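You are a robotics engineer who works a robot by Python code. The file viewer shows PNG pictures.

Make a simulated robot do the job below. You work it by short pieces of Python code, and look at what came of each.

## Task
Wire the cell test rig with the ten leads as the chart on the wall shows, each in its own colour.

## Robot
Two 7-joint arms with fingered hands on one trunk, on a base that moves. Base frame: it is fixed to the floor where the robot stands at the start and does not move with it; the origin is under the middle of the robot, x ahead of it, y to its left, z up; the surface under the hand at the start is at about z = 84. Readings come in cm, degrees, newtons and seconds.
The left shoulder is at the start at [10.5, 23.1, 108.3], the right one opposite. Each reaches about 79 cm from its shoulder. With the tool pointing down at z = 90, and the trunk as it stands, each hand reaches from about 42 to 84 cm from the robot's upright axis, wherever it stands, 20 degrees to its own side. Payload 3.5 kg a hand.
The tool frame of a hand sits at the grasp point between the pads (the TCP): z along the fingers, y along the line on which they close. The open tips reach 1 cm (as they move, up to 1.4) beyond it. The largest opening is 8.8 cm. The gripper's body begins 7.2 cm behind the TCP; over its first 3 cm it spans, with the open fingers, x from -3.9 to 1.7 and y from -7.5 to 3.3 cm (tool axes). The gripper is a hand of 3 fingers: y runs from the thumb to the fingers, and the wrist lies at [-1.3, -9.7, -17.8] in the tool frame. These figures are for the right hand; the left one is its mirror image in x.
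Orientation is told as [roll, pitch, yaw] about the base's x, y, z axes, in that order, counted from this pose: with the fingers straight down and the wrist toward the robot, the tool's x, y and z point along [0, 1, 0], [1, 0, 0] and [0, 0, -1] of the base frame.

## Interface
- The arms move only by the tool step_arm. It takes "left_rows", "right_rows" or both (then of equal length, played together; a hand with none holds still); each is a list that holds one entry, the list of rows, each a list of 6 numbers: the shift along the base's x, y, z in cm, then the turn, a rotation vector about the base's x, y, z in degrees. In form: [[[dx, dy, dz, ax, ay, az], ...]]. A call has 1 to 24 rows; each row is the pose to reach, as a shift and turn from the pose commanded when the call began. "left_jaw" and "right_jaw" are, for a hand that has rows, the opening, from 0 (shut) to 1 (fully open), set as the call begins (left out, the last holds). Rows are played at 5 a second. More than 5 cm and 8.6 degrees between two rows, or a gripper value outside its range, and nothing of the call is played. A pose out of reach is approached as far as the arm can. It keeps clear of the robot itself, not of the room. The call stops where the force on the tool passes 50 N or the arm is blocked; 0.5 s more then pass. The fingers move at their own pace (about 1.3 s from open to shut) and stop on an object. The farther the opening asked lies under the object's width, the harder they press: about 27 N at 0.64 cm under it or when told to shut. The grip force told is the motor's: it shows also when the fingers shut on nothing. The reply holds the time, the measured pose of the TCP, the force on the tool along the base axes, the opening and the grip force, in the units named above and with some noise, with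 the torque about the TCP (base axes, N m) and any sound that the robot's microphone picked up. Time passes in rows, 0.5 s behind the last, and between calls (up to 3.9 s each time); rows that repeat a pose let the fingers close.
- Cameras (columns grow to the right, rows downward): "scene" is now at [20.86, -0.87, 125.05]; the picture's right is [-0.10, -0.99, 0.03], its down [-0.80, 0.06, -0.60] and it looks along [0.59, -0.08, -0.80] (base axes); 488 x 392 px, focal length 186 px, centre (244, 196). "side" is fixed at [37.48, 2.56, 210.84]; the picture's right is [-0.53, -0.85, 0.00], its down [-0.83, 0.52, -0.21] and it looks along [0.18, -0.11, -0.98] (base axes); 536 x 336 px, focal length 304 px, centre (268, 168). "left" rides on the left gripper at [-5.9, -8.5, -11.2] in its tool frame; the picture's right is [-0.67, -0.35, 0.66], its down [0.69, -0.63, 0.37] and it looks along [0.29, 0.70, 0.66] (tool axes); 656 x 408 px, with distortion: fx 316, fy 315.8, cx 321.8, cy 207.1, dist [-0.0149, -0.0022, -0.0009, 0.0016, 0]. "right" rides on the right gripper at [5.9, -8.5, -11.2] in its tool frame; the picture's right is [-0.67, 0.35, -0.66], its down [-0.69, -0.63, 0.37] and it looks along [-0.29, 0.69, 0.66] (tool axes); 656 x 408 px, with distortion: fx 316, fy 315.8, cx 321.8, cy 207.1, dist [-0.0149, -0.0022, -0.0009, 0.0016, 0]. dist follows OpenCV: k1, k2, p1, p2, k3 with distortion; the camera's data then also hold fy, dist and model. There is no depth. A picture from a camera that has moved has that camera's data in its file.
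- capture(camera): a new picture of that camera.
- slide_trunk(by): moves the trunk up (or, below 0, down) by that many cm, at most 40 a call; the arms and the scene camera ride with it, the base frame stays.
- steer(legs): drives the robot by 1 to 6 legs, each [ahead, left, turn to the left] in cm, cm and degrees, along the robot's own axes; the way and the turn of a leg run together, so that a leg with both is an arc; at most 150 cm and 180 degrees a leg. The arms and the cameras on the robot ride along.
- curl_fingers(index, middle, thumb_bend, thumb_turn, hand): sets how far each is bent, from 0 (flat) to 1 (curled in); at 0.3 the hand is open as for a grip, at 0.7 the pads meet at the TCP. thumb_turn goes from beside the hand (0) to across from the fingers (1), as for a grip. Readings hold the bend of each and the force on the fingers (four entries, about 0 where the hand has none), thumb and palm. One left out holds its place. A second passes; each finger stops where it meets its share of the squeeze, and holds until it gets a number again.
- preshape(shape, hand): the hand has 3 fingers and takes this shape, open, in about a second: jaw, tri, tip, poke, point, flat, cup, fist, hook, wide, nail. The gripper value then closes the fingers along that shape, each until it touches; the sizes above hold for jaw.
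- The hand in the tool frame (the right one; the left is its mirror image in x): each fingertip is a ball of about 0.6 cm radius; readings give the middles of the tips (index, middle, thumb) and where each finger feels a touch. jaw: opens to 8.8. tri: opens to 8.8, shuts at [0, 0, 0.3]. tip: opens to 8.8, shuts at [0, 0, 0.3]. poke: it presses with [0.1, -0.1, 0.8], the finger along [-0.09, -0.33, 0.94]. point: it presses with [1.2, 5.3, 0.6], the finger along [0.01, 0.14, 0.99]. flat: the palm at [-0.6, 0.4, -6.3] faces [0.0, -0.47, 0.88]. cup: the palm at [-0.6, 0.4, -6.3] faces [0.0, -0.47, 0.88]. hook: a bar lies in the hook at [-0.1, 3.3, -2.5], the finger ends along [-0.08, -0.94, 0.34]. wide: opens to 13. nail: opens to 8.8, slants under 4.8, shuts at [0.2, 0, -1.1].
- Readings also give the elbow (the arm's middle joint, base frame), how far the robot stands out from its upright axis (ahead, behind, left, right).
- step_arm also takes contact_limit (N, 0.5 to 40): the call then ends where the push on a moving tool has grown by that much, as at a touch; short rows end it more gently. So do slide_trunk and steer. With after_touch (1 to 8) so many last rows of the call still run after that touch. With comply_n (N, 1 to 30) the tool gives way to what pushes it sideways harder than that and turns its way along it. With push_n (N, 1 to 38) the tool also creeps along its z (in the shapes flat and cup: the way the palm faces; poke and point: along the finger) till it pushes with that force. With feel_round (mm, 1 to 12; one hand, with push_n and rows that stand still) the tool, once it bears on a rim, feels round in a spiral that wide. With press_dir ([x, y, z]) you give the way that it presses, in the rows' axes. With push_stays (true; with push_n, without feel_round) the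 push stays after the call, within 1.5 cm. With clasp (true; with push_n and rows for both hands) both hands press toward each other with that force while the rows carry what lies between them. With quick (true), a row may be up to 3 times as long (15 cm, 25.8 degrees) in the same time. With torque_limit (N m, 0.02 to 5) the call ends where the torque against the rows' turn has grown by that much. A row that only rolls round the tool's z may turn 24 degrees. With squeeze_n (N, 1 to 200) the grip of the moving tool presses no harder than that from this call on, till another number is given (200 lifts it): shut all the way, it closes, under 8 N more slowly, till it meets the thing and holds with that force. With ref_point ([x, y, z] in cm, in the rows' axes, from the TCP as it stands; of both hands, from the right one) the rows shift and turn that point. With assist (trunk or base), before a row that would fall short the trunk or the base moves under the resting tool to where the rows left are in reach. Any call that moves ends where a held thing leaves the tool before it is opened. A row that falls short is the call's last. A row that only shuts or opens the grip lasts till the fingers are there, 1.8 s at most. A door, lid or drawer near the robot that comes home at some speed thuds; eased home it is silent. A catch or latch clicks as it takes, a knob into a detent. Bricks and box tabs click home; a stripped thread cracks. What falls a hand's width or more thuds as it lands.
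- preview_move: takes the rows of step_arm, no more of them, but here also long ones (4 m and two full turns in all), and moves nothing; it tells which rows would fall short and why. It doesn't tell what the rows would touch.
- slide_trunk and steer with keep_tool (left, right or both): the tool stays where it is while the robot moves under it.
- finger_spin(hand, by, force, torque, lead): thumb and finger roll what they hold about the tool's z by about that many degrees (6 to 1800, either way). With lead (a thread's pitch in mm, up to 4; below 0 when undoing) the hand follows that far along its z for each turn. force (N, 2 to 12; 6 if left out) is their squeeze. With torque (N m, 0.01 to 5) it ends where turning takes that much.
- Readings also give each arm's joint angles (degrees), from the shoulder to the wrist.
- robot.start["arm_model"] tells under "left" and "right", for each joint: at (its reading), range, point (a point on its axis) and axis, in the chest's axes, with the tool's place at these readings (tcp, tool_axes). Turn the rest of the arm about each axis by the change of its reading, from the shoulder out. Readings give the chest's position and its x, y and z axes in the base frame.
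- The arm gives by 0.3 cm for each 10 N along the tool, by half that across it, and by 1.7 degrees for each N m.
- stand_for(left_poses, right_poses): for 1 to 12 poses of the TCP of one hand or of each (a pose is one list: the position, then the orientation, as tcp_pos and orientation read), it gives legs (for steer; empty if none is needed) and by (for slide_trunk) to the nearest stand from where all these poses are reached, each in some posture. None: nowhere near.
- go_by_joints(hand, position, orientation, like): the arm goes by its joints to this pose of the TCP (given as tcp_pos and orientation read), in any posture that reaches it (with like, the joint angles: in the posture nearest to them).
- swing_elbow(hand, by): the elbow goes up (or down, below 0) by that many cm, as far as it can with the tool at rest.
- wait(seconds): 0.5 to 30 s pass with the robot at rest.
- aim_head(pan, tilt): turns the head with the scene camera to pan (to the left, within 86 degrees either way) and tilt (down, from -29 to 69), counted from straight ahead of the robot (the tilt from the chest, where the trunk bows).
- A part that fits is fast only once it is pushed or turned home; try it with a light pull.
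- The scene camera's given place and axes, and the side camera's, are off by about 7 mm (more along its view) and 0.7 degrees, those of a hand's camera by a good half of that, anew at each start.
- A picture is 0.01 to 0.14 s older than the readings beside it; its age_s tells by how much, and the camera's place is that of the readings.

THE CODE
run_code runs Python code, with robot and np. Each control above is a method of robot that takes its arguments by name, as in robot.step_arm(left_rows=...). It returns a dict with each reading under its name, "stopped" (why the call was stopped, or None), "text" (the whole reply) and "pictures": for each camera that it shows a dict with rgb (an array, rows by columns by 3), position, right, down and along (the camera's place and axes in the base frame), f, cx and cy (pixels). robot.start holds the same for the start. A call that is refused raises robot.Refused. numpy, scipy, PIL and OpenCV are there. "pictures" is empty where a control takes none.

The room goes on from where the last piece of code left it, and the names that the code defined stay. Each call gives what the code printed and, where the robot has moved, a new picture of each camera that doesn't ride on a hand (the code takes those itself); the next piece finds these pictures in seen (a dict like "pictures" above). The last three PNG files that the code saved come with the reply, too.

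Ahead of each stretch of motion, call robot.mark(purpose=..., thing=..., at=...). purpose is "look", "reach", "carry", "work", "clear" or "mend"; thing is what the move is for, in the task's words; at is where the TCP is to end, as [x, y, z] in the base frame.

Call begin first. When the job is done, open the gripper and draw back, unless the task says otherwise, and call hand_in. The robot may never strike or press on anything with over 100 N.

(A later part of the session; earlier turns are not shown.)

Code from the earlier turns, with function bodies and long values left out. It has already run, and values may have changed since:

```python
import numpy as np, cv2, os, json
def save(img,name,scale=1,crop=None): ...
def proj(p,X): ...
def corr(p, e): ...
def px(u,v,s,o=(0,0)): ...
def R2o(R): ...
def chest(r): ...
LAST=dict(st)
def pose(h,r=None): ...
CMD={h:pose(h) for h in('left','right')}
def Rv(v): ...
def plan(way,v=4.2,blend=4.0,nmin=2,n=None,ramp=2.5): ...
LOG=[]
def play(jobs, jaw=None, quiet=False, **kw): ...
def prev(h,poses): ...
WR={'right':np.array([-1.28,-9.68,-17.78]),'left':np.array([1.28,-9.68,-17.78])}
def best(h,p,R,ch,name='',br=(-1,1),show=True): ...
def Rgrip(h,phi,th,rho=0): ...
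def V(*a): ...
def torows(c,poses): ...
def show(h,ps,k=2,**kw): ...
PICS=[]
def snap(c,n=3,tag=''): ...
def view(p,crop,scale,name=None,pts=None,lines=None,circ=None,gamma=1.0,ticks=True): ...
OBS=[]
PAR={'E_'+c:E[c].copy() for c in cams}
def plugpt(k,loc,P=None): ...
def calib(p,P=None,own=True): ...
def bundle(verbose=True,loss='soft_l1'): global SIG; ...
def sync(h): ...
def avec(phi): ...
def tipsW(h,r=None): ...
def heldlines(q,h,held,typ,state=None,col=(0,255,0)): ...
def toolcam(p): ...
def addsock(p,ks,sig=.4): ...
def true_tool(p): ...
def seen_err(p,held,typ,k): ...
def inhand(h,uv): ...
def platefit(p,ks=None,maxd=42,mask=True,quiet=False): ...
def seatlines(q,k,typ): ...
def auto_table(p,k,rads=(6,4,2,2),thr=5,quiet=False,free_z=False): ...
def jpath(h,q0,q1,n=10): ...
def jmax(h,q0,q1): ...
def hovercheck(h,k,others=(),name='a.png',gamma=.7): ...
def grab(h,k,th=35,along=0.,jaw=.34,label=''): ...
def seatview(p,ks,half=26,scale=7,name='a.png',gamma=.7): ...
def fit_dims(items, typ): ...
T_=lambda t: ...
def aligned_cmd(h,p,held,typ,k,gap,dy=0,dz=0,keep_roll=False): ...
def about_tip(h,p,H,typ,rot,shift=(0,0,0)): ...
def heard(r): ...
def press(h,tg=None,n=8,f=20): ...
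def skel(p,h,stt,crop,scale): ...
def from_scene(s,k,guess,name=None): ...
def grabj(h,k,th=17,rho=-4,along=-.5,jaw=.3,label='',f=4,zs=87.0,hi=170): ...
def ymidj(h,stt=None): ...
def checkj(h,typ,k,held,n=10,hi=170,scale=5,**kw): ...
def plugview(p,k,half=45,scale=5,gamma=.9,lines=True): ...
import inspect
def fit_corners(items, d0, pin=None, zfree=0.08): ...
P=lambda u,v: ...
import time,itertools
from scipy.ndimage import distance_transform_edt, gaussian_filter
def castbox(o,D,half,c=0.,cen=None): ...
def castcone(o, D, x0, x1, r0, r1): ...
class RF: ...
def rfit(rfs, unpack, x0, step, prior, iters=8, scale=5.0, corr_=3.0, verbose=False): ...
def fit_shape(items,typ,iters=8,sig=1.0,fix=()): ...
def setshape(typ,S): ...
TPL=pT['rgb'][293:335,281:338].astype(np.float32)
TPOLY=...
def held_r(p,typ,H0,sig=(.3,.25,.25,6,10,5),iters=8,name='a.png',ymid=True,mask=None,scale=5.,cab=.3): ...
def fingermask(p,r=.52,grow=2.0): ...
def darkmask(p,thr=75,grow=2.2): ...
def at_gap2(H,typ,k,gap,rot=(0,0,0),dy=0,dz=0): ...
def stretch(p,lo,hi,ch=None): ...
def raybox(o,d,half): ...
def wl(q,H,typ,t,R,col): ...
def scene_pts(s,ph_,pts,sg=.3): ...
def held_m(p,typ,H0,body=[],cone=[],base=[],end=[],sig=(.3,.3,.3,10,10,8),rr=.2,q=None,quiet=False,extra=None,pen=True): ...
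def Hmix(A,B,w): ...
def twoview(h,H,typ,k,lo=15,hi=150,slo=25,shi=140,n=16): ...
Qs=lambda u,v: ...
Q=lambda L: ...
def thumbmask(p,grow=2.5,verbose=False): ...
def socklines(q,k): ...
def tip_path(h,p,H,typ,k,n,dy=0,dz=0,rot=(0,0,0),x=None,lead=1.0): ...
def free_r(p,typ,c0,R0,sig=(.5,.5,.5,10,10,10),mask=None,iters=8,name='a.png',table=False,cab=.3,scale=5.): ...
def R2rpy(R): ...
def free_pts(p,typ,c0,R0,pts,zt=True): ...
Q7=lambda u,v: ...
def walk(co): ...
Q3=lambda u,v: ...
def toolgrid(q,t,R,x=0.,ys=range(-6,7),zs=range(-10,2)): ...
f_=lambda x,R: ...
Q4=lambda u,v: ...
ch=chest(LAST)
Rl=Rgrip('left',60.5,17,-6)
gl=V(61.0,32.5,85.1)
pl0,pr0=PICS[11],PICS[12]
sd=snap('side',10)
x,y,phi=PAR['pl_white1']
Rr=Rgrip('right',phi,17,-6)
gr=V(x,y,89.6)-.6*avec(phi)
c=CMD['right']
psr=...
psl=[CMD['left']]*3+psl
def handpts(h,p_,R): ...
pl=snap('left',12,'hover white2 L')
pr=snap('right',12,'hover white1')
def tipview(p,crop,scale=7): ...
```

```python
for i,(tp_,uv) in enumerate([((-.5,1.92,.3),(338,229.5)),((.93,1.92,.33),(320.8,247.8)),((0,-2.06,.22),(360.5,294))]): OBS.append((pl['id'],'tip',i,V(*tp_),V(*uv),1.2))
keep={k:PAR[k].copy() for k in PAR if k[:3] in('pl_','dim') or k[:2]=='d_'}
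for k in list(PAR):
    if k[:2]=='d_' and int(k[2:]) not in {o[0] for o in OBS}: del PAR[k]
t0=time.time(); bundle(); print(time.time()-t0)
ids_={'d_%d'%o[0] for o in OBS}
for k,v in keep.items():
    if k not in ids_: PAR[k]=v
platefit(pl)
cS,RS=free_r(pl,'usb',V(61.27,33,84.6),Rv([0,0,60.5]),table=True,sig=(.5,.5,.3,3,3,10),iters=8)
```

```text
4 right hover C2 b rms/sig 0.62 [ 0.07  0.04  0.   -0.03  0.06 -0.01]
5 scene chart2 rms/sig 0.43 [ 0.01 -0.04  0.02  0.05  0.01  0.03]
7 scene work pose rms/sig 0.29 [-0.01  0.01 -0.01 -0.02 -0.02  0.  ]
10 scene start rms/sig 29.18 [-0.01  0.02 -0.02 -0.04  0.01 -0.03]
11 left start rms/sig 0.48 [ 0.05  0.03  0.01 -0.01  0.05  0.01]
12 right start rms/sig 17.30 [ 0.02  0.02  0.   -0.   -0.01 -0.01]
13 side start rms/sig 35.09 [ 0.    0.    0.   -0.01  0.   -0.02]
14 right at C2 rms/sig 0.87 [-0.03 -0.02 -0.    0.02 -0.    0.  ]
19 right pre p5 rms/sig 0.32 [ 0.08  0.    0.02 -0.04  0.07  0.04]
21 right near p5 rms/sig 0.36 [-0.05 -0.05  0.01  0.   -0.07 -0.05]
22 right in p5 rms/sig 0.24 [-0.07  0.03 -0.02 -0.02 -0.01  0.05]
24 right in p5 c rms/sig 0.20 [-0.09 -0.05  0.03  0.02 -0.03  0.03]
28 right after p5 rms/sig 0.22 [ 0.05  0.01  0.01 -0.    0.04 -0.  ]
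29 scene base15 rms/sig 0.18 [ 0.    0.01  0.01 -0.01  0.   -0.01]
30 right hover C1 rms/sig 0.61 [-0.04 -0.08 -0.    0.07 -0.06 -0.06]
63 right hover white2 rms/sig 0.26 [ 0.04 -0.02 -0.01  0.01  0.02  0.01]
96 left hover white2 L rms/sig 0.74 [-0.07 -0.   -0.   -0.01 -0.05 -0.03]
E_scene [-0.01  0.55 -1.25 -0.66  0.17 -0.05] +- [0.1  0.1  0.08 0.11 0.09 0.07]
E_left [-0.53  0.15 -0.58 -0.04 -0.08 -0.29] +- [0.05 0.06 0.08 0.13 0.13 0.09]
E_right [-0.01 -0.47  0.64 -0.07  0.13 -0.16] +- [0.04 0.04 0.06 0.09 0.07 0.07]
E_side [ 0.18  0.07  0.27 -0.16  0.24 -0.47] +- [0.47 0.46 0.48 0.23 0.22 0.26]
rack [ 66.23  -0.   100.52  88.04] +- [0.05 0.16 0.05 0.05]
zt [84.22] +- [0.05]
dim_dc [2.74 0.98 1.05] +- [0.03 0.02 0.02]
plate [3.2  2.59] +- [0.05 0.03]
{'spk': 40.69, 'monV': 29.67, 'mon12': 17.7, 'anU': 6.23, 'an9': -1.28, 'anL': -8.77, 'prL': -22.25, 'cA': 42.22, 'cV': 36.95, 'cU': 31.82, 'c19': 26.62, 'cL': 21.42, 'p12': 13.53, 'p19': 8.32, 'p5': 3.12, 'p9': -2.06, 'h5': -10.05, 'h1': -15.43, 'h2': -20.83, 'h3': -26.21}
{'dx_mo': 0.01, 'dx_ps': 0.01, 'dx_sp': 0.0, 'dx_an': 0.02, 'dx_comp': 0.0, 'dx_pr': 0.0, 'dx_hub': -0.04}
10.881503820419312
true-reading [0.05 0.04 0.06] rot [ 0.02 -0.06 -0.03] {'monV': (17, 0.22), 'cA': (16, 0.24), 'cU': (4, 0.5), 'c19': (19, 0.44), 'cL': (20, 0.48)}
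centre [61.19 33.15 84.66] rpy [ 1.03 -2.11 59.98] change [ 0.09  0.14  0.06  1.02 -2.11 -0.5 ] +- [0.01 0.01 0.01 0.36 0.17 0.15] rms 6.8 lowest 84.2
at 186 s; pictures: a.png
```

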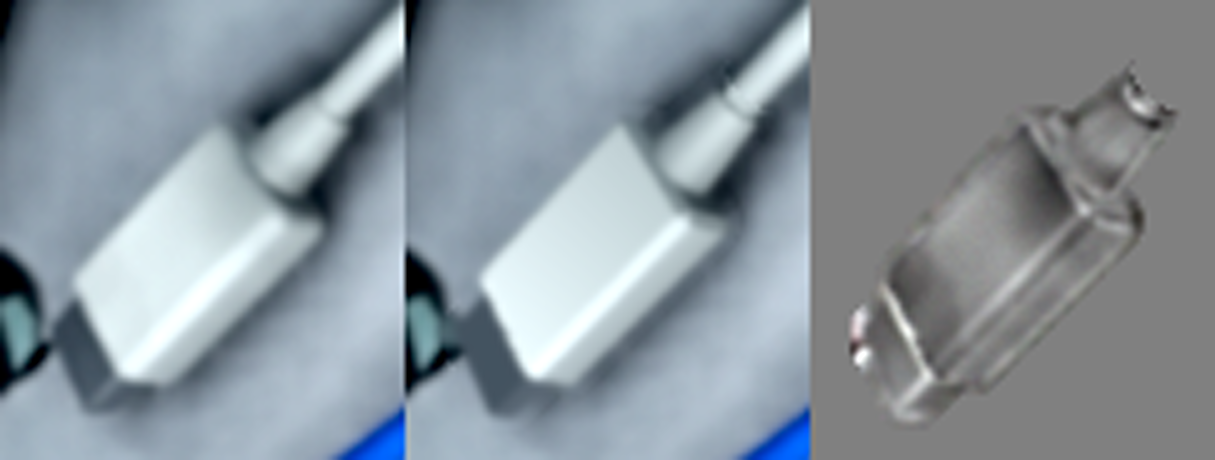

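```python
def obsres(o):
    q=calib(PICS[o[0]]); return np.linalg.norm(proj(q,plugpt(o[2],o[3]))[0]-o[4])
bad={(o[2]) for o in OBS if o[1]=='plug' and obsres(o)>4}; print(bad)
OBS[:]=[o for o in OBS if not(o[1]=='plug' and o[2] in bad)]
def rebundle(verbose=True):
    keep={k:PAR[k].copy() for k in PAR if k[:3] in('pl_','dim') or k[:2]=='d_'}; ids_={'d_%d'%o[0] for o in OBS}
    for k in list(PAR):
        if k[:2]=='d_' and k not in ids_: del PAR[k]
    bundle(verbose)
    for k,v in keep.items():
        if k not in ids_: PAR[k]=v
rebundle(); platefit(pl)
cS,RS=free_r(pl,'usb',cS,RS,table=True,sig=(.5,.5,.3,1,1,10),iters=6,mask=thumbmask(pl,verbose=True))
print(true_tool(pl)[0]-CMD['left'][0])
```

```text
{'white2', 'white1'}
4 right hover C2 b rms/sig 0.61 [ 0.05  0.03  0.   -0.02  0.04 -0.02]
5 scene chart2 rms/sig 0.43 [ 0.01 -0.04  0.01  0.05  0.    0.03]
7 scene work pose rms/sig 0.29 [-0.01  0.01 -0.01 -0.02 -0.02  0.  ]
10 scene start rms/sig 0.28 [-0.    0.02 -0.02 -0.03  0.01 -0.02]
11 left start rms/sig 0.47 [0.05 0.02 0.01 0.   0.05 0.01]
12 right start rms/sig 0.55 [ 0.05  0.01  0.01  0.02  0.01 -0.01]
13 side start rms/sig 0.35 [ 0.    0.    0.   -0.    0.01 -0.01]
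14 right at C2 rms/sig 0.84 [-0.05 -0.03 -0.    0.02 -0.01  0.01]
19 right pre p5 rms/sig 0.31 [ 0.08  0.02  0.02 -0.05  0.07  0.04]
21 right near p5 rms/sig 0.35 [-0.05 -0.04  0.01 -0.   -0.07 -0.05]
22 right in p5 rms/sig 0.24 [-0.07  0.05 -0.02 -0.02 -0.01  0.05]
24 right in p5 c rms/sig 0.20 [-0.08 -0.04  0.02  0.01 -0.03  0.03]
28 right after p5 rms/sig 0.22 [ 0.04  0.02 -0.   -0.02  0.03 -0.  ]
29 scene base15 rms/sig 0.19 [-0.    0.01  0.01 -0.01  0.   -0.01]
30 right hover C1 rms/sig 0.63 [-0.04 -0.07  0.    0.06 -0.06 -0.05]
63 right hover white2 rms/sig 0.26 [ 0.07 -0.02 -0.01  0.01  0.03  0.01]
96 left hover white2 L rms/sig 0.75 [-0.08 -0.02  0.   -0.   -0.05 -0.03]
E_scene [ 0.01  0.56 -1.24 -0.62  0.18 -0.06] +- [0.1  0.1  0.08 0.11 0.09 0.07]
E_left [-0.53  0.15 -0.56 -0.01 -0.08 -0.3 ] +- [0.05 0.06 0.08 0.13 0.13 0.09]
E_right [-0.01 -0.44  0.65 -0.06  0.13 -0.17] +- [0.04 0.04 0.06 0.09 0.07 0.07]
E_side [ 0.22  0.03  0.13 -0.1   0.33 -0.27] +- [0.47 0.46 0.48 0.23 0.22 0.24]
rack [ 66.26  -0.01 100.53  88.04] +- [0.05 0.16 0.05 0.05]
zt [84.19] +- [0.05]
dim_dc [2.74 0.98 1.05] +- [0.03 0.02 0.02]
plate [3.19 2.59] +- [0.05 0.03]
{'spk': 40.66, 'monV': 29.64, 'mon12': 17.68, 'anU': 6.2, 'an9': -1.31, 'anL': -8.8, 'prL': -22.3, 'cA': 42.19, 'cV': 36.91, 'cU': 31.79, 'c19': 26.59, 'cL': 21.39, 'p12': 13.5, 'p19': 8.29, 'p5': 3.09, 'p9': -2.09, 'h5': -10.08, 'h1': -15.47, 'h2': -20.86, 'h3': -26.25}
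{'dx_mo': 0.01, 'dx_ps': 0.0, 'dx_sp': 0.0, 'dx_an': 0.01, 'dx_comp': 0.0, 'dx_pr': 0.01, 'dx_hub': -0.04}
true-reading [0.07 0.03 0.07] rot [ 0.03 -0.07 -0.04] {'monV': (17, 0.22), 'cA': (16, 0.25), 'cU': (4, 0.5), 'c19': (19, 0.44), 'cL': (20, 0.48)}
thumb shift [ -3 -11] 0.78
centre [61.23 33.14 84.67] rpy [ 1.48 -0.86 58.91] change [ 0.02 -0.04  0.01  0.43  1.22 -1.1 ] +- [0.01 0.01 0.01 0.34 0.18 0.16] rms 6.1 lowest 84.24
[-0.12 -0.15  0.17]
at 186 s; pictures: a.png
```

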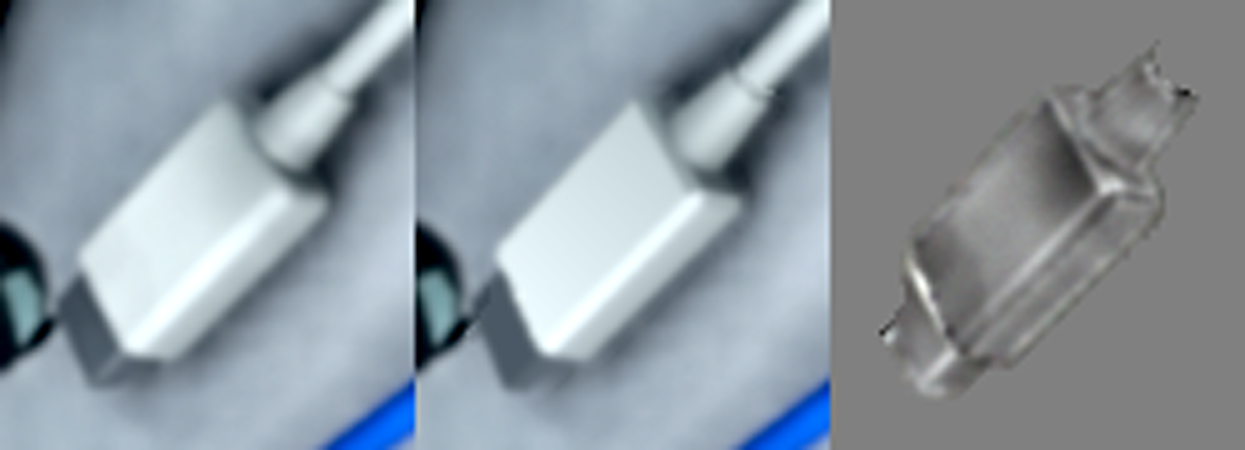

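```python
for l in LOG:
    t,R=pose('right',l); w=t+R@WR['right']; ln=[x for x in l['text'].split('\n') if 'leant' in x]
    if ln or (w[0]>60 and w[1]>-30): print(l['clock'],t,w.round(2),l['right_joint angles'],l['right_wrist_force'],ln)
```

```text
55.9 [ 65.3  -10.05  88.72] [ 60.39 -20.44 105.44] [86.4, 66.8, -72.6, 71.0, -68.1, 65.4, 70.1] [-9.5, -0.6, -0.7] []
106.5 [63.94  8.3  88.47] [ 60.77  -2.67 105.23] [100.4, 50.5, -86.0, 74.5, 141.8, -51.6, -55.1] [-0.9, 2.4, 0.6] []
108.3 [64.68  8.29 88.69] [ 61.57  -2.66 105.48] [99.9, 48.5, -84.9, 70.3, 143.3, -54.2, -56.3] [-8.7, -0.6, 0.5] ['the right wrist leant on something, up to 18 N']
109.7 [64.49  8.17 88.5 ] [ 61.24  -2.8  105.25] [100.2, 50.2, -85.4, 73.7, 141.6, -52.1, -54.9] [5.2, -2.7, -0.6] ['the right wrist leant on something, up to 13 N']
180.4 [61.69 33.7  85.83] [60.26 18.65 99.35] [90.8, 8.8, -56.0, 43.3, 122.5, -55.8, -64.4] [0.1, 0.4, 0.0] []
at 186 s; pictures: none, as the robot has not moved
```

```python
def deepgrab(h,c,phi,pic,th=15,rho=-6,along=-.7,jaw=.28,f=16,label='',zs=86.6):
    off=CMD[h][0]-true_tool(pic)[0]; R=Rgrip(h,phi,th,rho); g=V(c[0],c[1],0)+(along-.3*np.sin(np.radians(th)))*avec(phi)+R[:,1]*[1,1,0]*.08+off*[1,1,0]
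    robot.mark(purpose='reach',thing=label,at=[round(g[0],1),round(g[1],1),85.1])
    ps=plan([CMD[h],(g+[0,0,zs],R),(g+[0,0,84.6],R)],blend=1.5,v=0.55,ramp=1)
    r=play({h:ps},jaw={h:jaw},contact_limit=2.5,quiet=True); print('tips z',tipsW(h)[:,2])
    if abs(tipsW(h)[:,2].min()-84.78)>.35: print('!! unexpected height'); return False
    c_=CMD[h]; r=play({h:[c_]*6},jaw={h:0},squeeze_n=4,push_n=f,press_dir=[0,0,-1]); print('tips z',tipsW(h)[:,2],r.get(h+'_touch'))
    c_=CMD[h]; r=play({h:[c_]*3},jaw={h:0},squeeze_n=200,push_n=f,press_dir=[0,0,-1]); print('tips z',tipsW(h)[:,2],r.get(h+'_touch'))
    return True
h='left'; PAR['pl_white2']=V(61.22,33.14,59.4)
ok=deepgrab(h,PAR['pl_white2'],59.4,pl,label='white USB lead, near plug')
p=snap(h,12,'closed white2 L'); platefit(p); t,R=true_tool(p); H0=(R.T@(plugpt('white2',(0,0,0))-t),R.T@Rv([0,0,59.4]))
print('tips in plug',((np.array(LAST['left_fingertips'])-H0[0])@H0[1]).round(2).tolist())
c2=(320,225,395,300); save(np.hstack([view(stretch(p,30,220),c2,10,lines=heldlines(calib(p,own=False),h,H0,'usb',p['state'])),view(stretch(p,30,220),c2,10)]),'a.png')
```

```text
left tcp [60.94, 32.42, 85.24] [15.2, -5.6, -30.6] F [-0.3, 0.6, -0.3] M [0.03, 0.03, 0.0] w 2.36 g 0.0 ff [0.0, 0.0, 0.0, 0.0, 1.1, 0.1]
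   q [69.9, 60.4, -53.5, 108.2, 65.1, -75.0, 53.0] elbow [31.93, 58.52, 100.96] tips [[-0.54, 1.78, 0.29], [0.89, 1.91, 0.29], [0.07, -1.91, 0.34]]
   stopped: stopped in row 10 (left hand): the force on the tool changed by as much as was asked; the commanded pose now lies on the row's line, as far along as the tool got | clock: 188.7 | left joints allow a turn about the tool's z of: [270.0, -80.0] | stopped in row 10 (left hand): the force on the tool changed by as much as was asked; the commanded pose now lies on the row's line, as far along as the tool got
tips z [84.99 85.38 84.75]
left tcp [60.73, 32.48, 85.11] [15.2, -5.7, -30.6] F [-2.3, 1.1, 15.6] M [0.11, 0.16, 0.02] w 1.34 g 4.2 ff [2.3, 2.3, 0.1, 0.1, 17.3, 0.1]
   q [69.5, 60.2, -53.6, 107.9, 64.6, -74.6, 52.9] elbow [31.98, 58.65, 100.3] tips [[-0.47, 1.33, 0.33], [0.83, 1.36, 0.31], [0.18, -1.17, 0.22]]
   stopped: None | clock: 191.0 | left joints allow a turn about the tool's z of: [270.0, -140.0]
tips z [84.8  85.16 84.83] [[-0.47, 0.85, 0.33], [0.86, 0.88, 0.64], [0.05, -1.25, 0.73]]
left tcp [60.78, 32.5, 85.12] [15.2, -6.2, -30.6] F [-3.1, 3.4, 15.7] M [0.1, -0.01, 0.03] w 0.92 g 26.7 ff [15.0, 12.4, 0.0, 0.0, 33.3, 0.0]
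   q [69.3, 60.2, -53.5, 108.0, 64.1, -74.4, 53.0] elbow [32.09, 58.8, 100.45] tips [[-0.49, 1.1, 0.28], [0.92, 1.12, 0.33], [0.16, -1.05, 0.25]]
   stopped: None | clock: 191.9 | left joints allow a turn about the tool's z of: [270.0, -140.0]
tips z [84.84 85.16 84.81] [[-0.51, 1.01, 0.34], [0.78, 0.96, 0.6], [0.09, -0.83, 0.35]]
true-reading [-0.09 -0.02  0.02] rot [-0.08 -0.15  0.03] {'monV': (9, 0.09), 'cA': (15, 0.22), 'c19': (17, 0.51), 'cL': (20, 0.54)}
tips in plug [[-1.24, -1.02, 0.27], [0.14, -1.0, 0.6], [-0.62, 1.14, 0.24]]
at 192 s; pictures: scene, side, a.png
```

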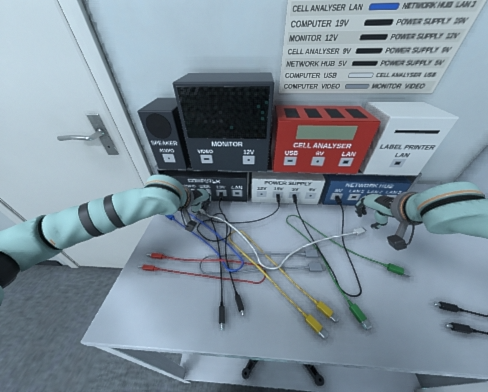

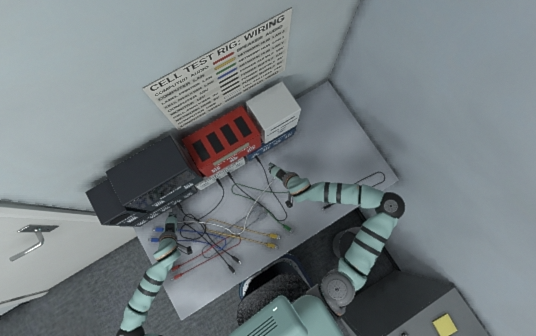

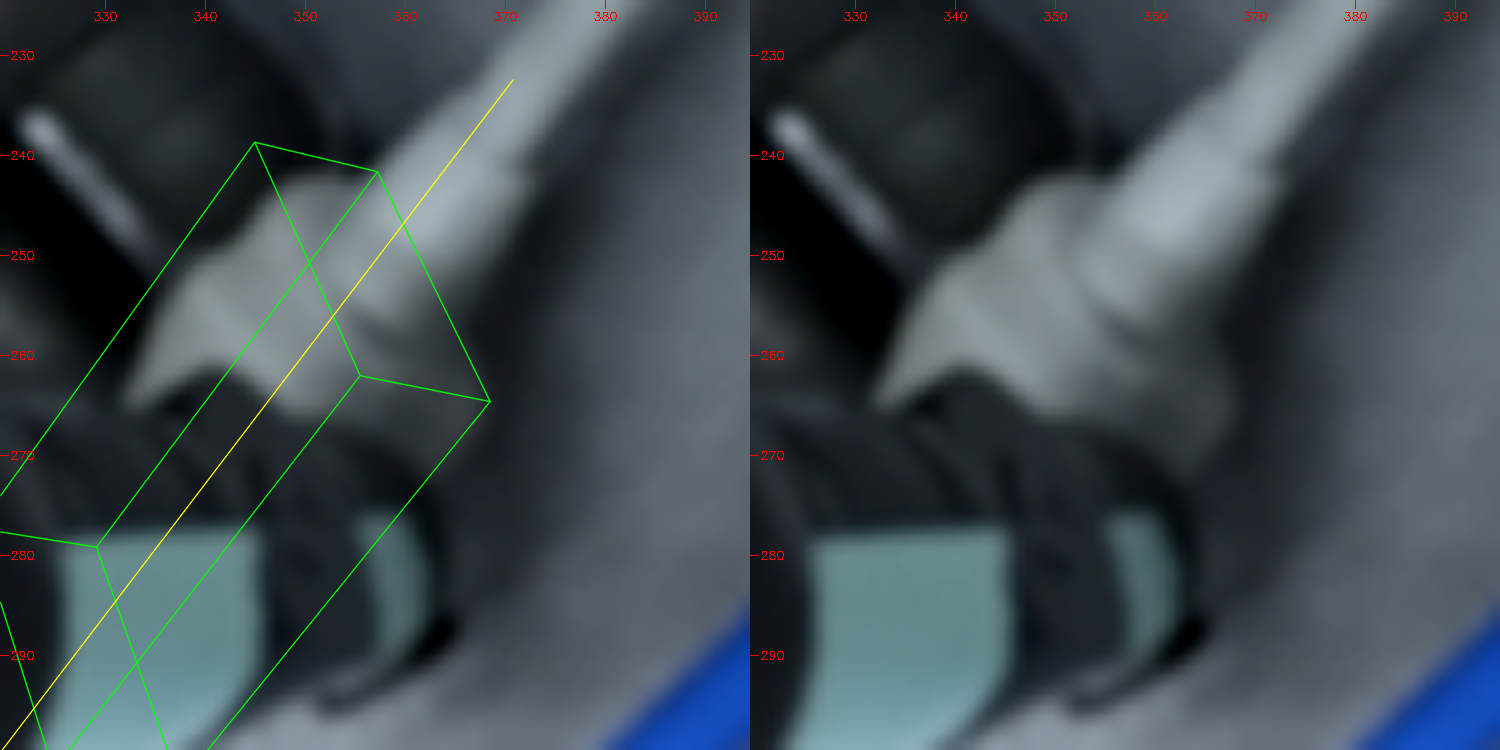

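```python
c=CMD[h]; tt=tipsW(h)[2]; dR=Rv(avec(59.4)*3.6); tg=(tt+dR@(c[0]-tt),dR@c[1]); print(R2o(tg[1]),(tg[0]+tg[1]@V(*LAST['left_fingertips'][0]))[2])
r=play({h:[c,((c[0]+tg[0])/2,Rv(avec(59.4)*1.8)@c[1]),tg,tg,tg]},jaw={h:0},squeeze_n=3,push_n=10,press_dir=[0,0,-1]); print('tips z',tipsW(h)[:,2],r.get(h+'_touch'))
c=CMD[h]; r=play({h:[c]*3},jaw={h:0},squeeze_n=16,push_n=10,press_dir=[0,0,-1]); print('tips z',tipsW(h)[:,2],r.get(h+'_touch'))
p=snap(h,16,'closed white2 L2'); platefit(p); t,R=true_tool(p)
cS,RS=free_r(p,'usb',plugpt('white2',(0,0,0)),Rv([0,0,59.4]),table=True,sig=(.3,.3,.05,.7,.5,4),iters=8,mask=thumbmask(p,verbose=True)|fingermask(p,.56,1.5),name='b.png',scale=4)
H0=(R.T@(cS-t),R.T@RS); print('tips in plug',((np.array(LAST['left_fingertips'])-H0[0])@H0[1]).round(2).tolist())
save(np.hstack([view(stretch(p,30,220),c2,10,lines=heldlines(calib(p,own=False),h,H0,'usb',p['state'])),view(stretch(p,30,220),c2,10)]),'a.png')
```

```text
[ 15.2  -2.6 -30.6] 84.7068247614925
left tcp [60.8, 32.43, 85.09] [15.5, -2.7, -30.9] F [-0.1, -0.2, 8.9] M [0.04, -0.03, -0.02] w 1.25 g 3.1 ff [2.6, 5.4, 0.0, 0.0, 8.0, 0.0]
   q [71.7, 59.4, -54.6, 106.2, 68.7, -77.5, 51.7] elbow [32.54, 58.09, 100.91] tips [[-0.45, 1.28, 0.32], [0.92, 1.12, 0.33], [0.03, -1.22, 0.34]]
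   stopped: None | clock: 193.4 | left joints allow a turn about the tool's z of: [270.0, -80.0]
tips z [84.72 85.07 84.71] [[-0.46, 0.9, 0.28], [0.82, 0.84, 0.5], [-0.14, -1.0, 0.6]]
left tcp [60.76, 32.46, 85.09] [15.5, -2.7, -30.9] F [-0.5, -0.3, 11.7] M [0.05, -0.09, 0.0] w 1.06 g 16.5 ff [10.2, 8.9, 0.1, 0.0, 18.1, 0.1]
   q [71.6, 59.5, -54.5, 106.2, 68.5, -77.5, 51.8] elbow [32.54, 58.09, 100.91] tips [[-0.57, 1.2, 0.35], [0.98, 1.02, 0.29], [-0.03, -1.07, 0.35]]
   stopped: None | clock: 194.2 | left joints allow a turn about the tool's z of: [270.0, -80.0]
tips z [84.66 85.12 84.69] [[-0.61, 0.86, 0.29], [0.9, 0.92, 0.44], [-0.02, -0.78, 0.43]]
true-reading [-0.01  0.04  0.05] rot [-0.08 -0.18 -0.03] {'monV': (6, 0.12), 'cA': (14, 0.1), 'c19': (16, 0.49), 'cL': (20, 0.52)}
thumb shift [  3 -25] 0.7
centre [61.15 33.09 84.59] rpy [-0.16  0.73 57.98] change [-0.08  0.04  0.01 -0.15  0.73 -1.42] +- [0.02 0.02 0.02 0.62 0.38 0.44] rms 7.1 lowest 84.18
tips in plug [[-1.14, -1.21, 0.1], [0.32, -0.97, 0.58], [-0.67, 1.08, 0.14]]
at 194 s; pictures: scene, side, b.png, a.png
```

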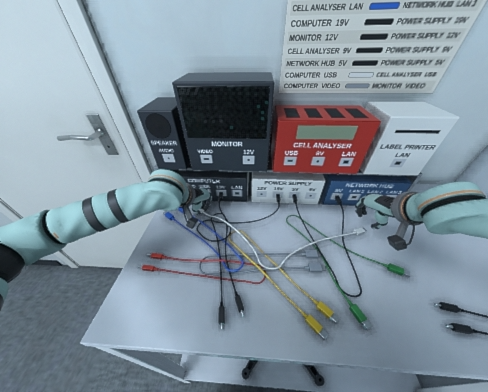

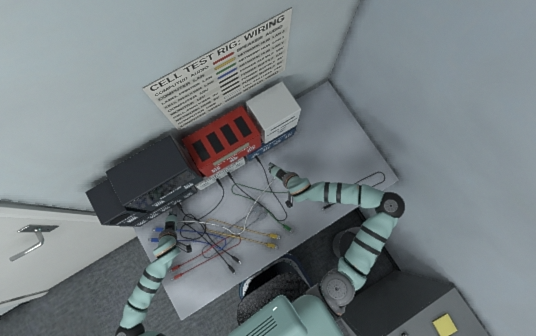

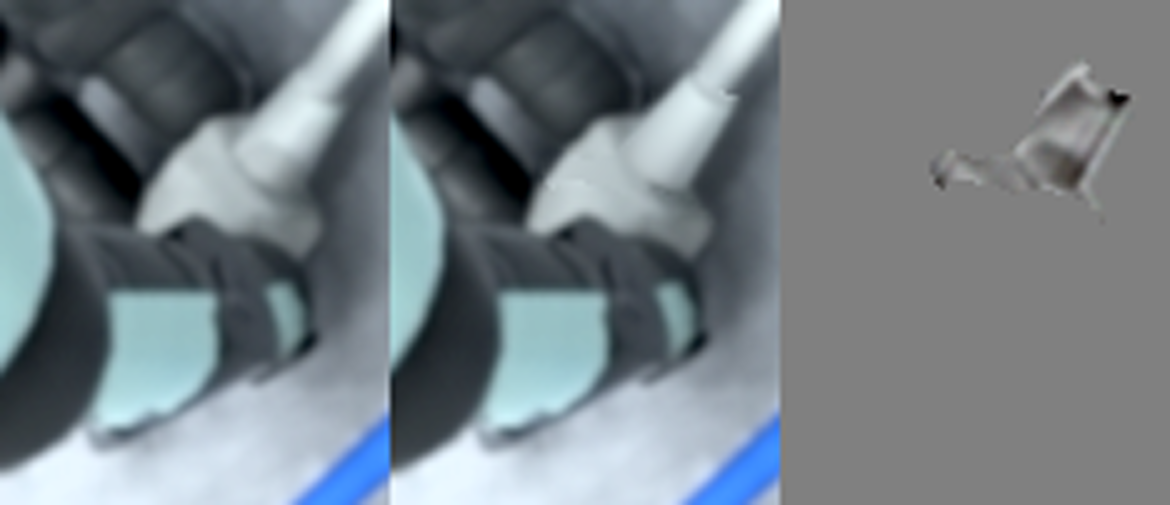

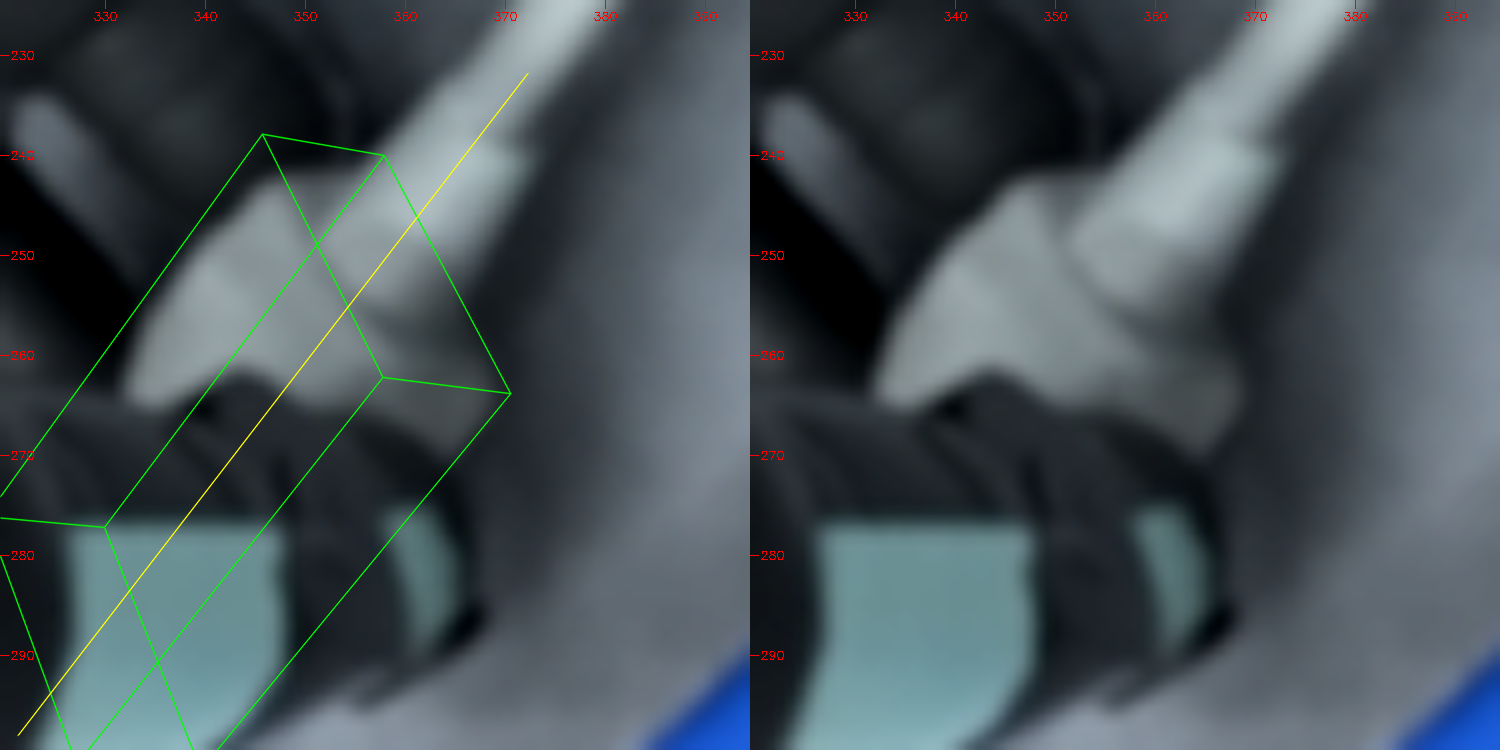

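```python
pL0=p
THM={'right':(TPL,(281,293),TPOLY),'left':(p['rgb'][268:305,322:369].astype(np.float32),(322,268),np.array([px(u-750,v,10,(320,225)) for u,v in [(450,395),(750,395),(830,400),(880,412),(925,405),(960,378),(990,373),(1020,395),(1045,408),(1110,410),(1170,435),(1205,475),(1230,540),(1232,600),(1240,625),(1200,665),(1110,712),(1000,730),(900,790),(450,1000)]]))}
def thumbmask(p,grow=2.5,verbose=False,rng=22):
    im=p['rgb'].astype(np.float32); T0,(u0,v0),poly=THM[p['cam']]; th,tw=T0.shape[:2]
    M=np.zeros((th,tw),np.uint8); cv2.fillPoly(M,[(poly-[u0,v0]).round().astype(np.int32)],1); M=cv2.erode(M,np.ones((5,5),np.uint8),borderValue=1)>0
    T=T0[M]-T0[M].mean(); T/=np.linalg.norm(T); sc=np.zeros((2*rng+1,2*rng+1))
    for i in range(2*rng+1):
        for j in range(2*rng+1):
            w=im[v0-rng+i:v0-rng+i+th,u0-rng+j:u0-rng+j+tw][M]; w=w-w.mean(); sc[i,j]=(w*T).sum()/np.linalg.norm(w)
    i,j=np.unravel_index(sc.argmax(),sc.shape); sh=np.array([j-rng,i-rng])
    if verbose: print('thumb shift',sh,round(sc.max(),2))
    m=np.zeros(im.shape[:2],np.uint8); cv2.fillPoly(m,[(poly+sh).round().astype(np.int32)],1); return distance_transform_edt(m==0)<=grow
cS,RS=free_r(p,'usb',cS,Rv([0,0,58.5]),table=True,sig=(.3,.3,.05,.7,.5,4),iters=8,mask=thumbmask(p,verbose=True)|fingermask(p,.45,1.),name='c.png',scale=4)
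H0=(R.T@(cS-t),R.T@RS); Hw=H0
tg=at_gap2(Hw,'usb','cU',.8); print(tg[0],R2o(tg[1]),'wrist',tg[0]+tg[1]@WR[h])
c=CMD[h]; ps=plan([c,(c[0]+V(0,0,3),c[1]),(V(60.5,32,89.3),Rv([0,0,20])@tg[1]),tg],v=4,blend=1.5); prev(h,ps)
robot.mark(purpose='carry',thing='white USB lead to COMPUTER USB',at=tg[0].round(1).tolist())
r=play({h:ps}); print(r.get(h+'_touch'))
def look2(h,H,typ,k,lo=25,hi=200,n=16,scene=True,slo=25,shi=170):
    p=snap(h,n,'near '+k); platefit(p); t,R=true_tool(p); s=None
    if scene:
        s=snap('scene',30,'near '+k); platefit(s,maxd=80,mask=False,quiet=True); qs=calib(s)
        u=proj(qs,t+R@H[0])[0].round().astype(int); cr=(int(u[0]-13),int(u[1]-14),int(u[0]+13),int(u[1]+12)); st_=stretch(s,slo,shi)
        save(np.hstack([view(st_,cr,20,lines=wl(qs,H,typ,t,R,(0,255,0))+socklines(qs,k)[:4]),view(st_,cr,20)]),'b.png'); print('scene crop',cr)
    c2=(265,230,340,335) if h=='right' else (310,215,385,320)
    save(np.hstack([view(stretch(p,lo,hi),c2,9,lines=heldlines(calib(p,own=False),h,H,typ,p['state'])+socklines(calib(p),k)[:4]),view(stretch(p,lo,hi),c2,9)]),'a.png')
    print('crop',c2,'err',seen_err(p,H,typ,k)); return p,s
p,s=look2(h,Hw,'usb','cU')
```

```text
thumb shift [0 0] 1.0
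centre [61.05 33.09 84.66] rpy [-0.45  0.56 58.51] change [-0.05  0.08  0.06 -0.45  0.56  0.02] +- [0.01 0.02 0.02 0.53 0.37 0.34] rms 6.7 lowest 84.24
[62.45 31.73 88.52] [ 16.18  -2.37 -89.32] wrist [ 58.6   42.08 105.53]
every row is in reach
left fingertips at the last pose, as now bent (base frame): [[62.0, 30.5, 87.6], [63.6, 30.7, 88.0], [62.6, 32.8, 87.7]]
left tcp [62.54, 31.83, 88.08] [15.7, -1.7, -89.0] F [0.6, -0.2, -1.2] M [-0.06, -0.03, 0.01] w 0.95 g 11.2 ff [7.5, 3.5, 0.1, 0.1, 10.5, 0.0]
   q [73.4, 55.8, -44.8, 81.7, 121.5, -77.4, -38.9] elbow [33.95, 56.53, 101.03] tips [[-0.65, 1.33, 0.3], [0.88, 1.27, 0.49], [0.21, -0.98, 0.22]]
   stopped: None | clock: 196.9 | left joints allow a turn about the tool's z of: [200.0, -150.0]
[[-0.45, 1.02, 0.31], [1.08, 0.96, 0.91], [0.13, -0.62, 0.3]]
true-reading [-0.06 -0.17 -0.05] rot [ 0.07 -0.01 -0.19] {'spk': (1, 0.42), 'mon12': (20, 0.39), 'anU': (20, 0.36), 'cV': (9, 0.25), 'cU': (2, 0.32), 'p12': (17, 0.13), 'p19': (17, 0.25), 'p5': (11, 0.25)}
scene crop (190, 185, 216, 211)
crop (310, 215, 385, 320) err (array([-0.77, -0.05, -0.52]), array([0.53, 0.64, 0.35]))
at 197 s; pictures: scene, side, c.png, b.png, a.png
```

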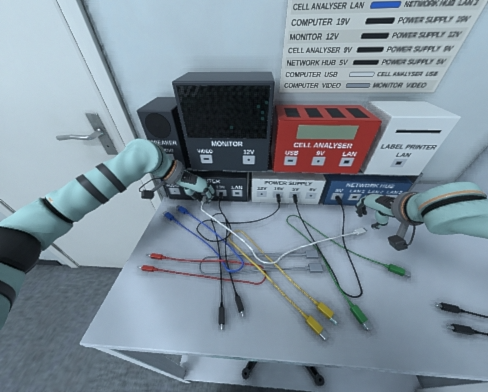

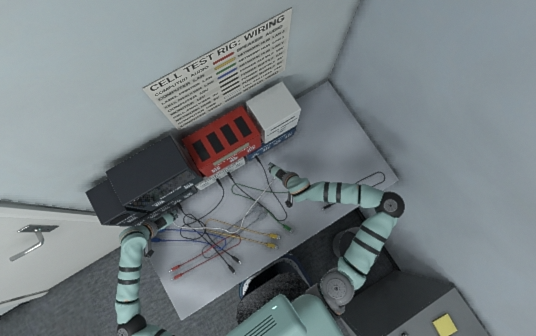

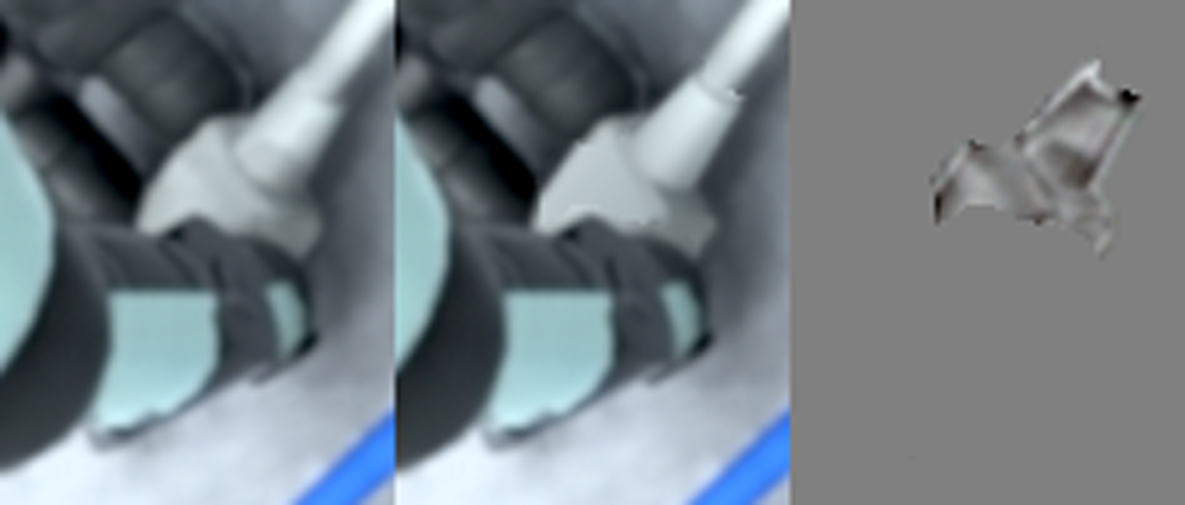

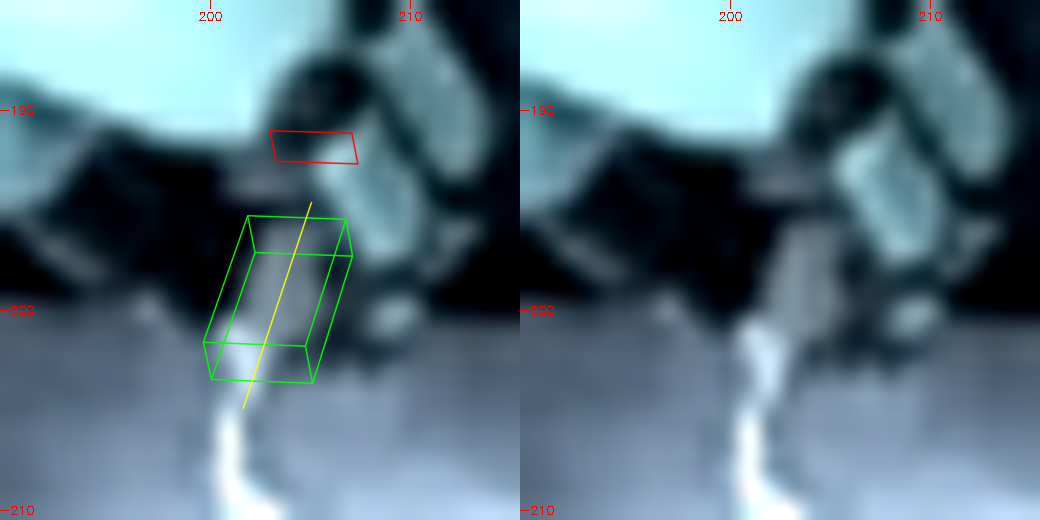

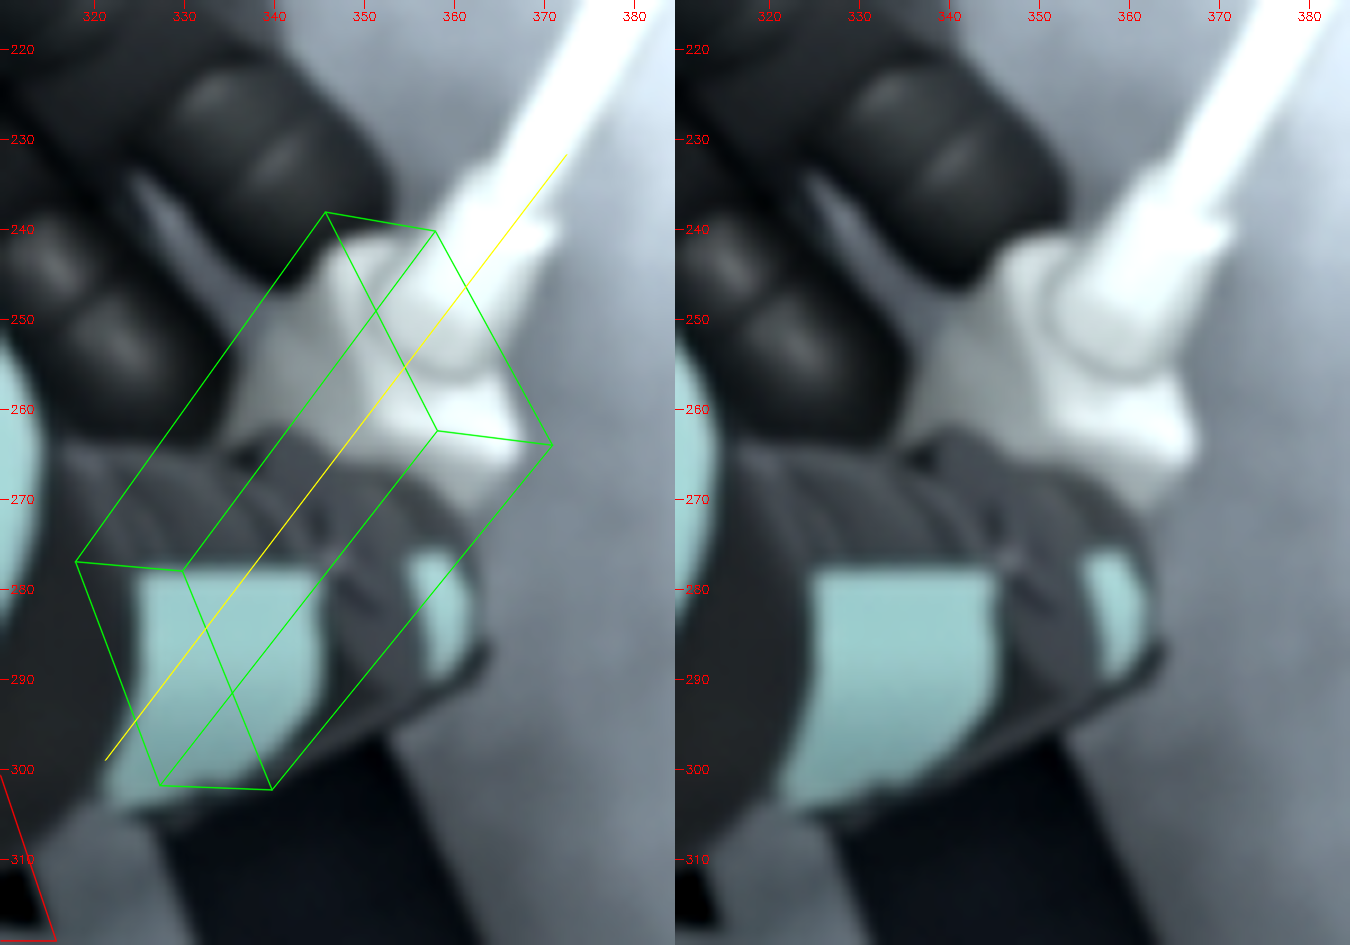

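```python
fm=darkmask(p,70,2.0)
Hx=held_r(p,'usb',Hw,mask=fm,iters=9,sig=(.15,.15,.15,4,6,2)); print('err',seen_err(p,Hx,'usb','cU'))
Q=lambda L:[px(u-675,v,9,(310,215)) for u,v in L]
view(stretch(p,70,255),(325,222,380,280),16,'b.png')
```

```text
thumb shift [-2  0] 0.85
held change [ 0.04 -0.03 -0.13 -0.49  6.64 -1.57] +- [0.02 0.02 0.03 0.84 0.63 0.42] tip sd [0.03 0.05] rms 5.1
  tips in plug [[-1.21, -1.41, 0.04], [0.27, -1.29, 0.46], [-0.53, 0.94, 0.37]] touch [[-1.03, -1.09, 0.1], [0.61, -0.97, 0.14], [-0.56, 0.57, 0.27]]
err (array([-0.76, -0.14, -0.92]), array([ 0.01,  7.29, -1.19]))
at 197 s; pictures: a.png, b.png
```

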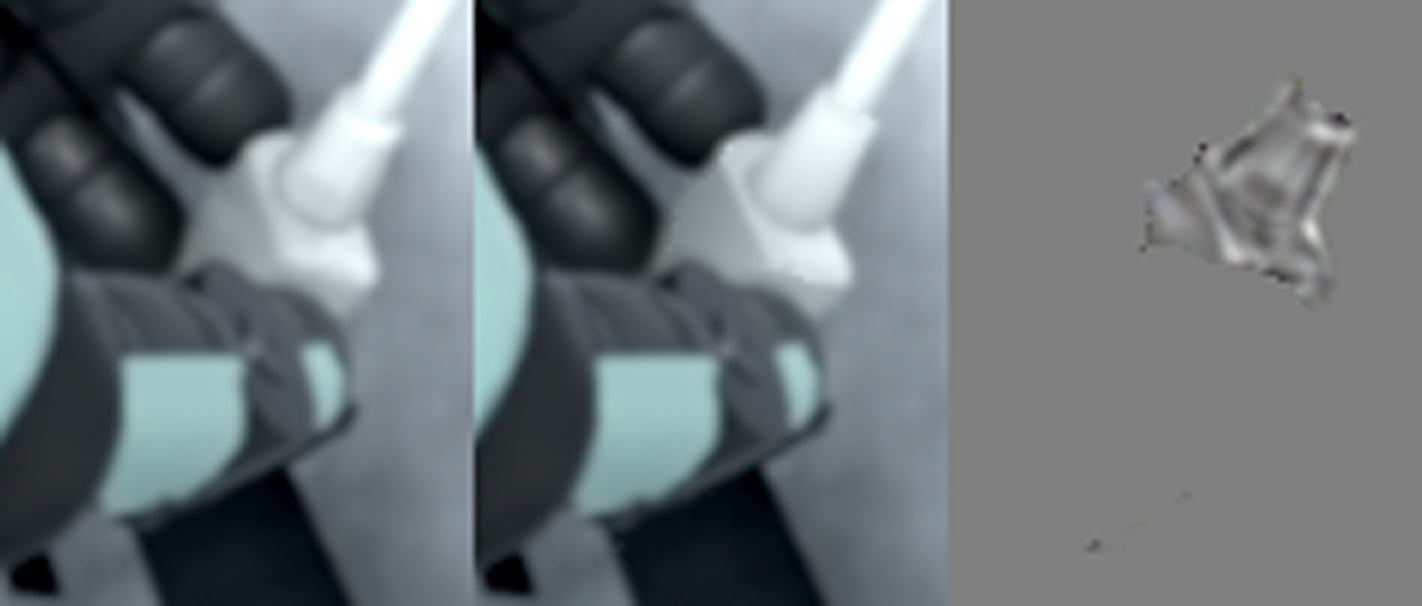

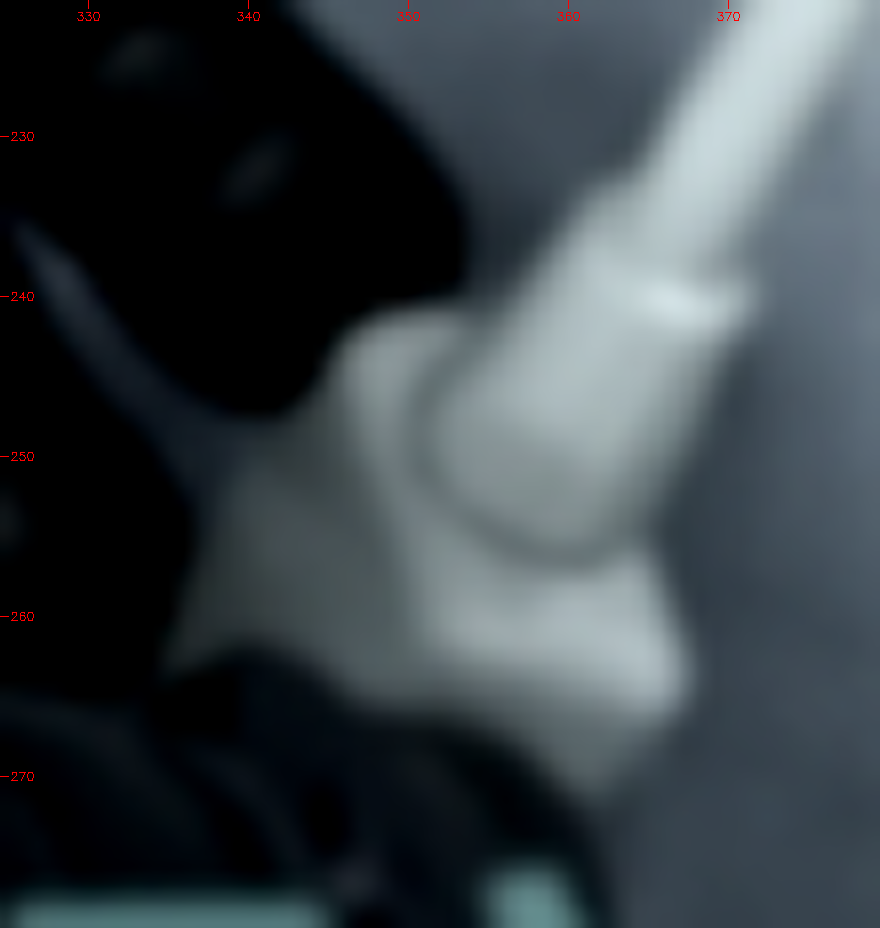

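```python
Q=lambda L:[px(u,v,16,(325,222)) for u,v in L]
MP=dict(body=Q([(445,312),(390,315),(350,335),(245,455),(205,510),(655,560),(680,630),(692,675),(678,715),(640,750),(605,790)]),cone=Q([(585,215),(540,275),(490,335),(735,340),(690,440),(655,525)]),base=Q([(420,400),(430,480),(480,535),(560,565),(620,555)]),end=Q([(620,180),(590,215),(640,305),(700,332),(752,305)]))
Hm=held_m(p,'usb',Hw,sig=(.2,.2,.2,6,8,2.5),**MP); print('err',seen_err(p,Hm,'usb','cU'))
Hm2=held_m(p,'usb',Hw,sig=(.3,.3,.3,8,10,10),**MP); print('err',seen_err(p,Hm2,'usb','cU'))
qs=calib(s); t,R=true_tool(p); cr=(192,188,212,210); st_=stretch(s,30,130)
save(np.hstack([view(st_,cr,22,lines=wl(qs,Hx,'usb',t,R,(0,255,0))),view(st_,cr,22),view(st_,cr,22,lines=wl(qs,Hm,'usb',t,R,(255,0,0)))]),'b.png')
```

```text
change [ 0.17 -0.21 -0.3  -3.55  5.05 -1.59 -0.01  0.01 -0.08] +- [0.05 0.06 0.06 3.21 1.8  1.4 ] tip sd [0.1  0.12] corr 0.83 
 res [ 0.4 -0.2 -2.1  0.2  0.7  1.4 -0.2 -0.   0.6 -0.6 -1.1  0.5 -0.4 -0.9 -0.6 -0.   0.9  0.1  0.1  0.2 -0.3 -0.3  1.1  0.3  0.6  0.5 -0.1  0.6  0.8 -1.1 -1.5
 -0.6  0.6 -0.6 -0.5  0.4 -1. ] 
 tips [[-1.35, -1.25, 0.17], [0.14, -1.14, 0.55], [-0.67, 1.08, 0.6]]
err (array([-0.62, -0.33, -1.03]), array([-3.04,  5.69, -1.2 ]))
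change [ 0.17 -0.25 -0.35 -5.27  6.37 -2.69 -0.02  0.01 -0.06] +- [0.06 0.06 0.06 3.59 2.04 1.62] tip sd [0.11 0.13] corr 0.86 
 res [ 0.1 -0.2 -2.1  0.2  0.8  1.3 -0.3 -0.1  0.6 -0.5 -1.   0.6 -0.3 -0.8 -0.5  0.   0.9  0.1 -0.1 -0.  -0.4 -0.3  1.   0.4  0.5  0.4 -0.1  0.2  0.6 -0.8 -1.2
 -0.7  0.6 -0.3 -0.7  0.4 -0.7] 
 tips [[-1.34, -1.25, 0.14], [0.14, -1.12, 0.56], [-0.71, 1.08, 0.66]]
err (array([-0.62, -0.42, -1.12]), array([-4.77,  7.01, -2.29]))
at 197 s; pictures: b.png
```

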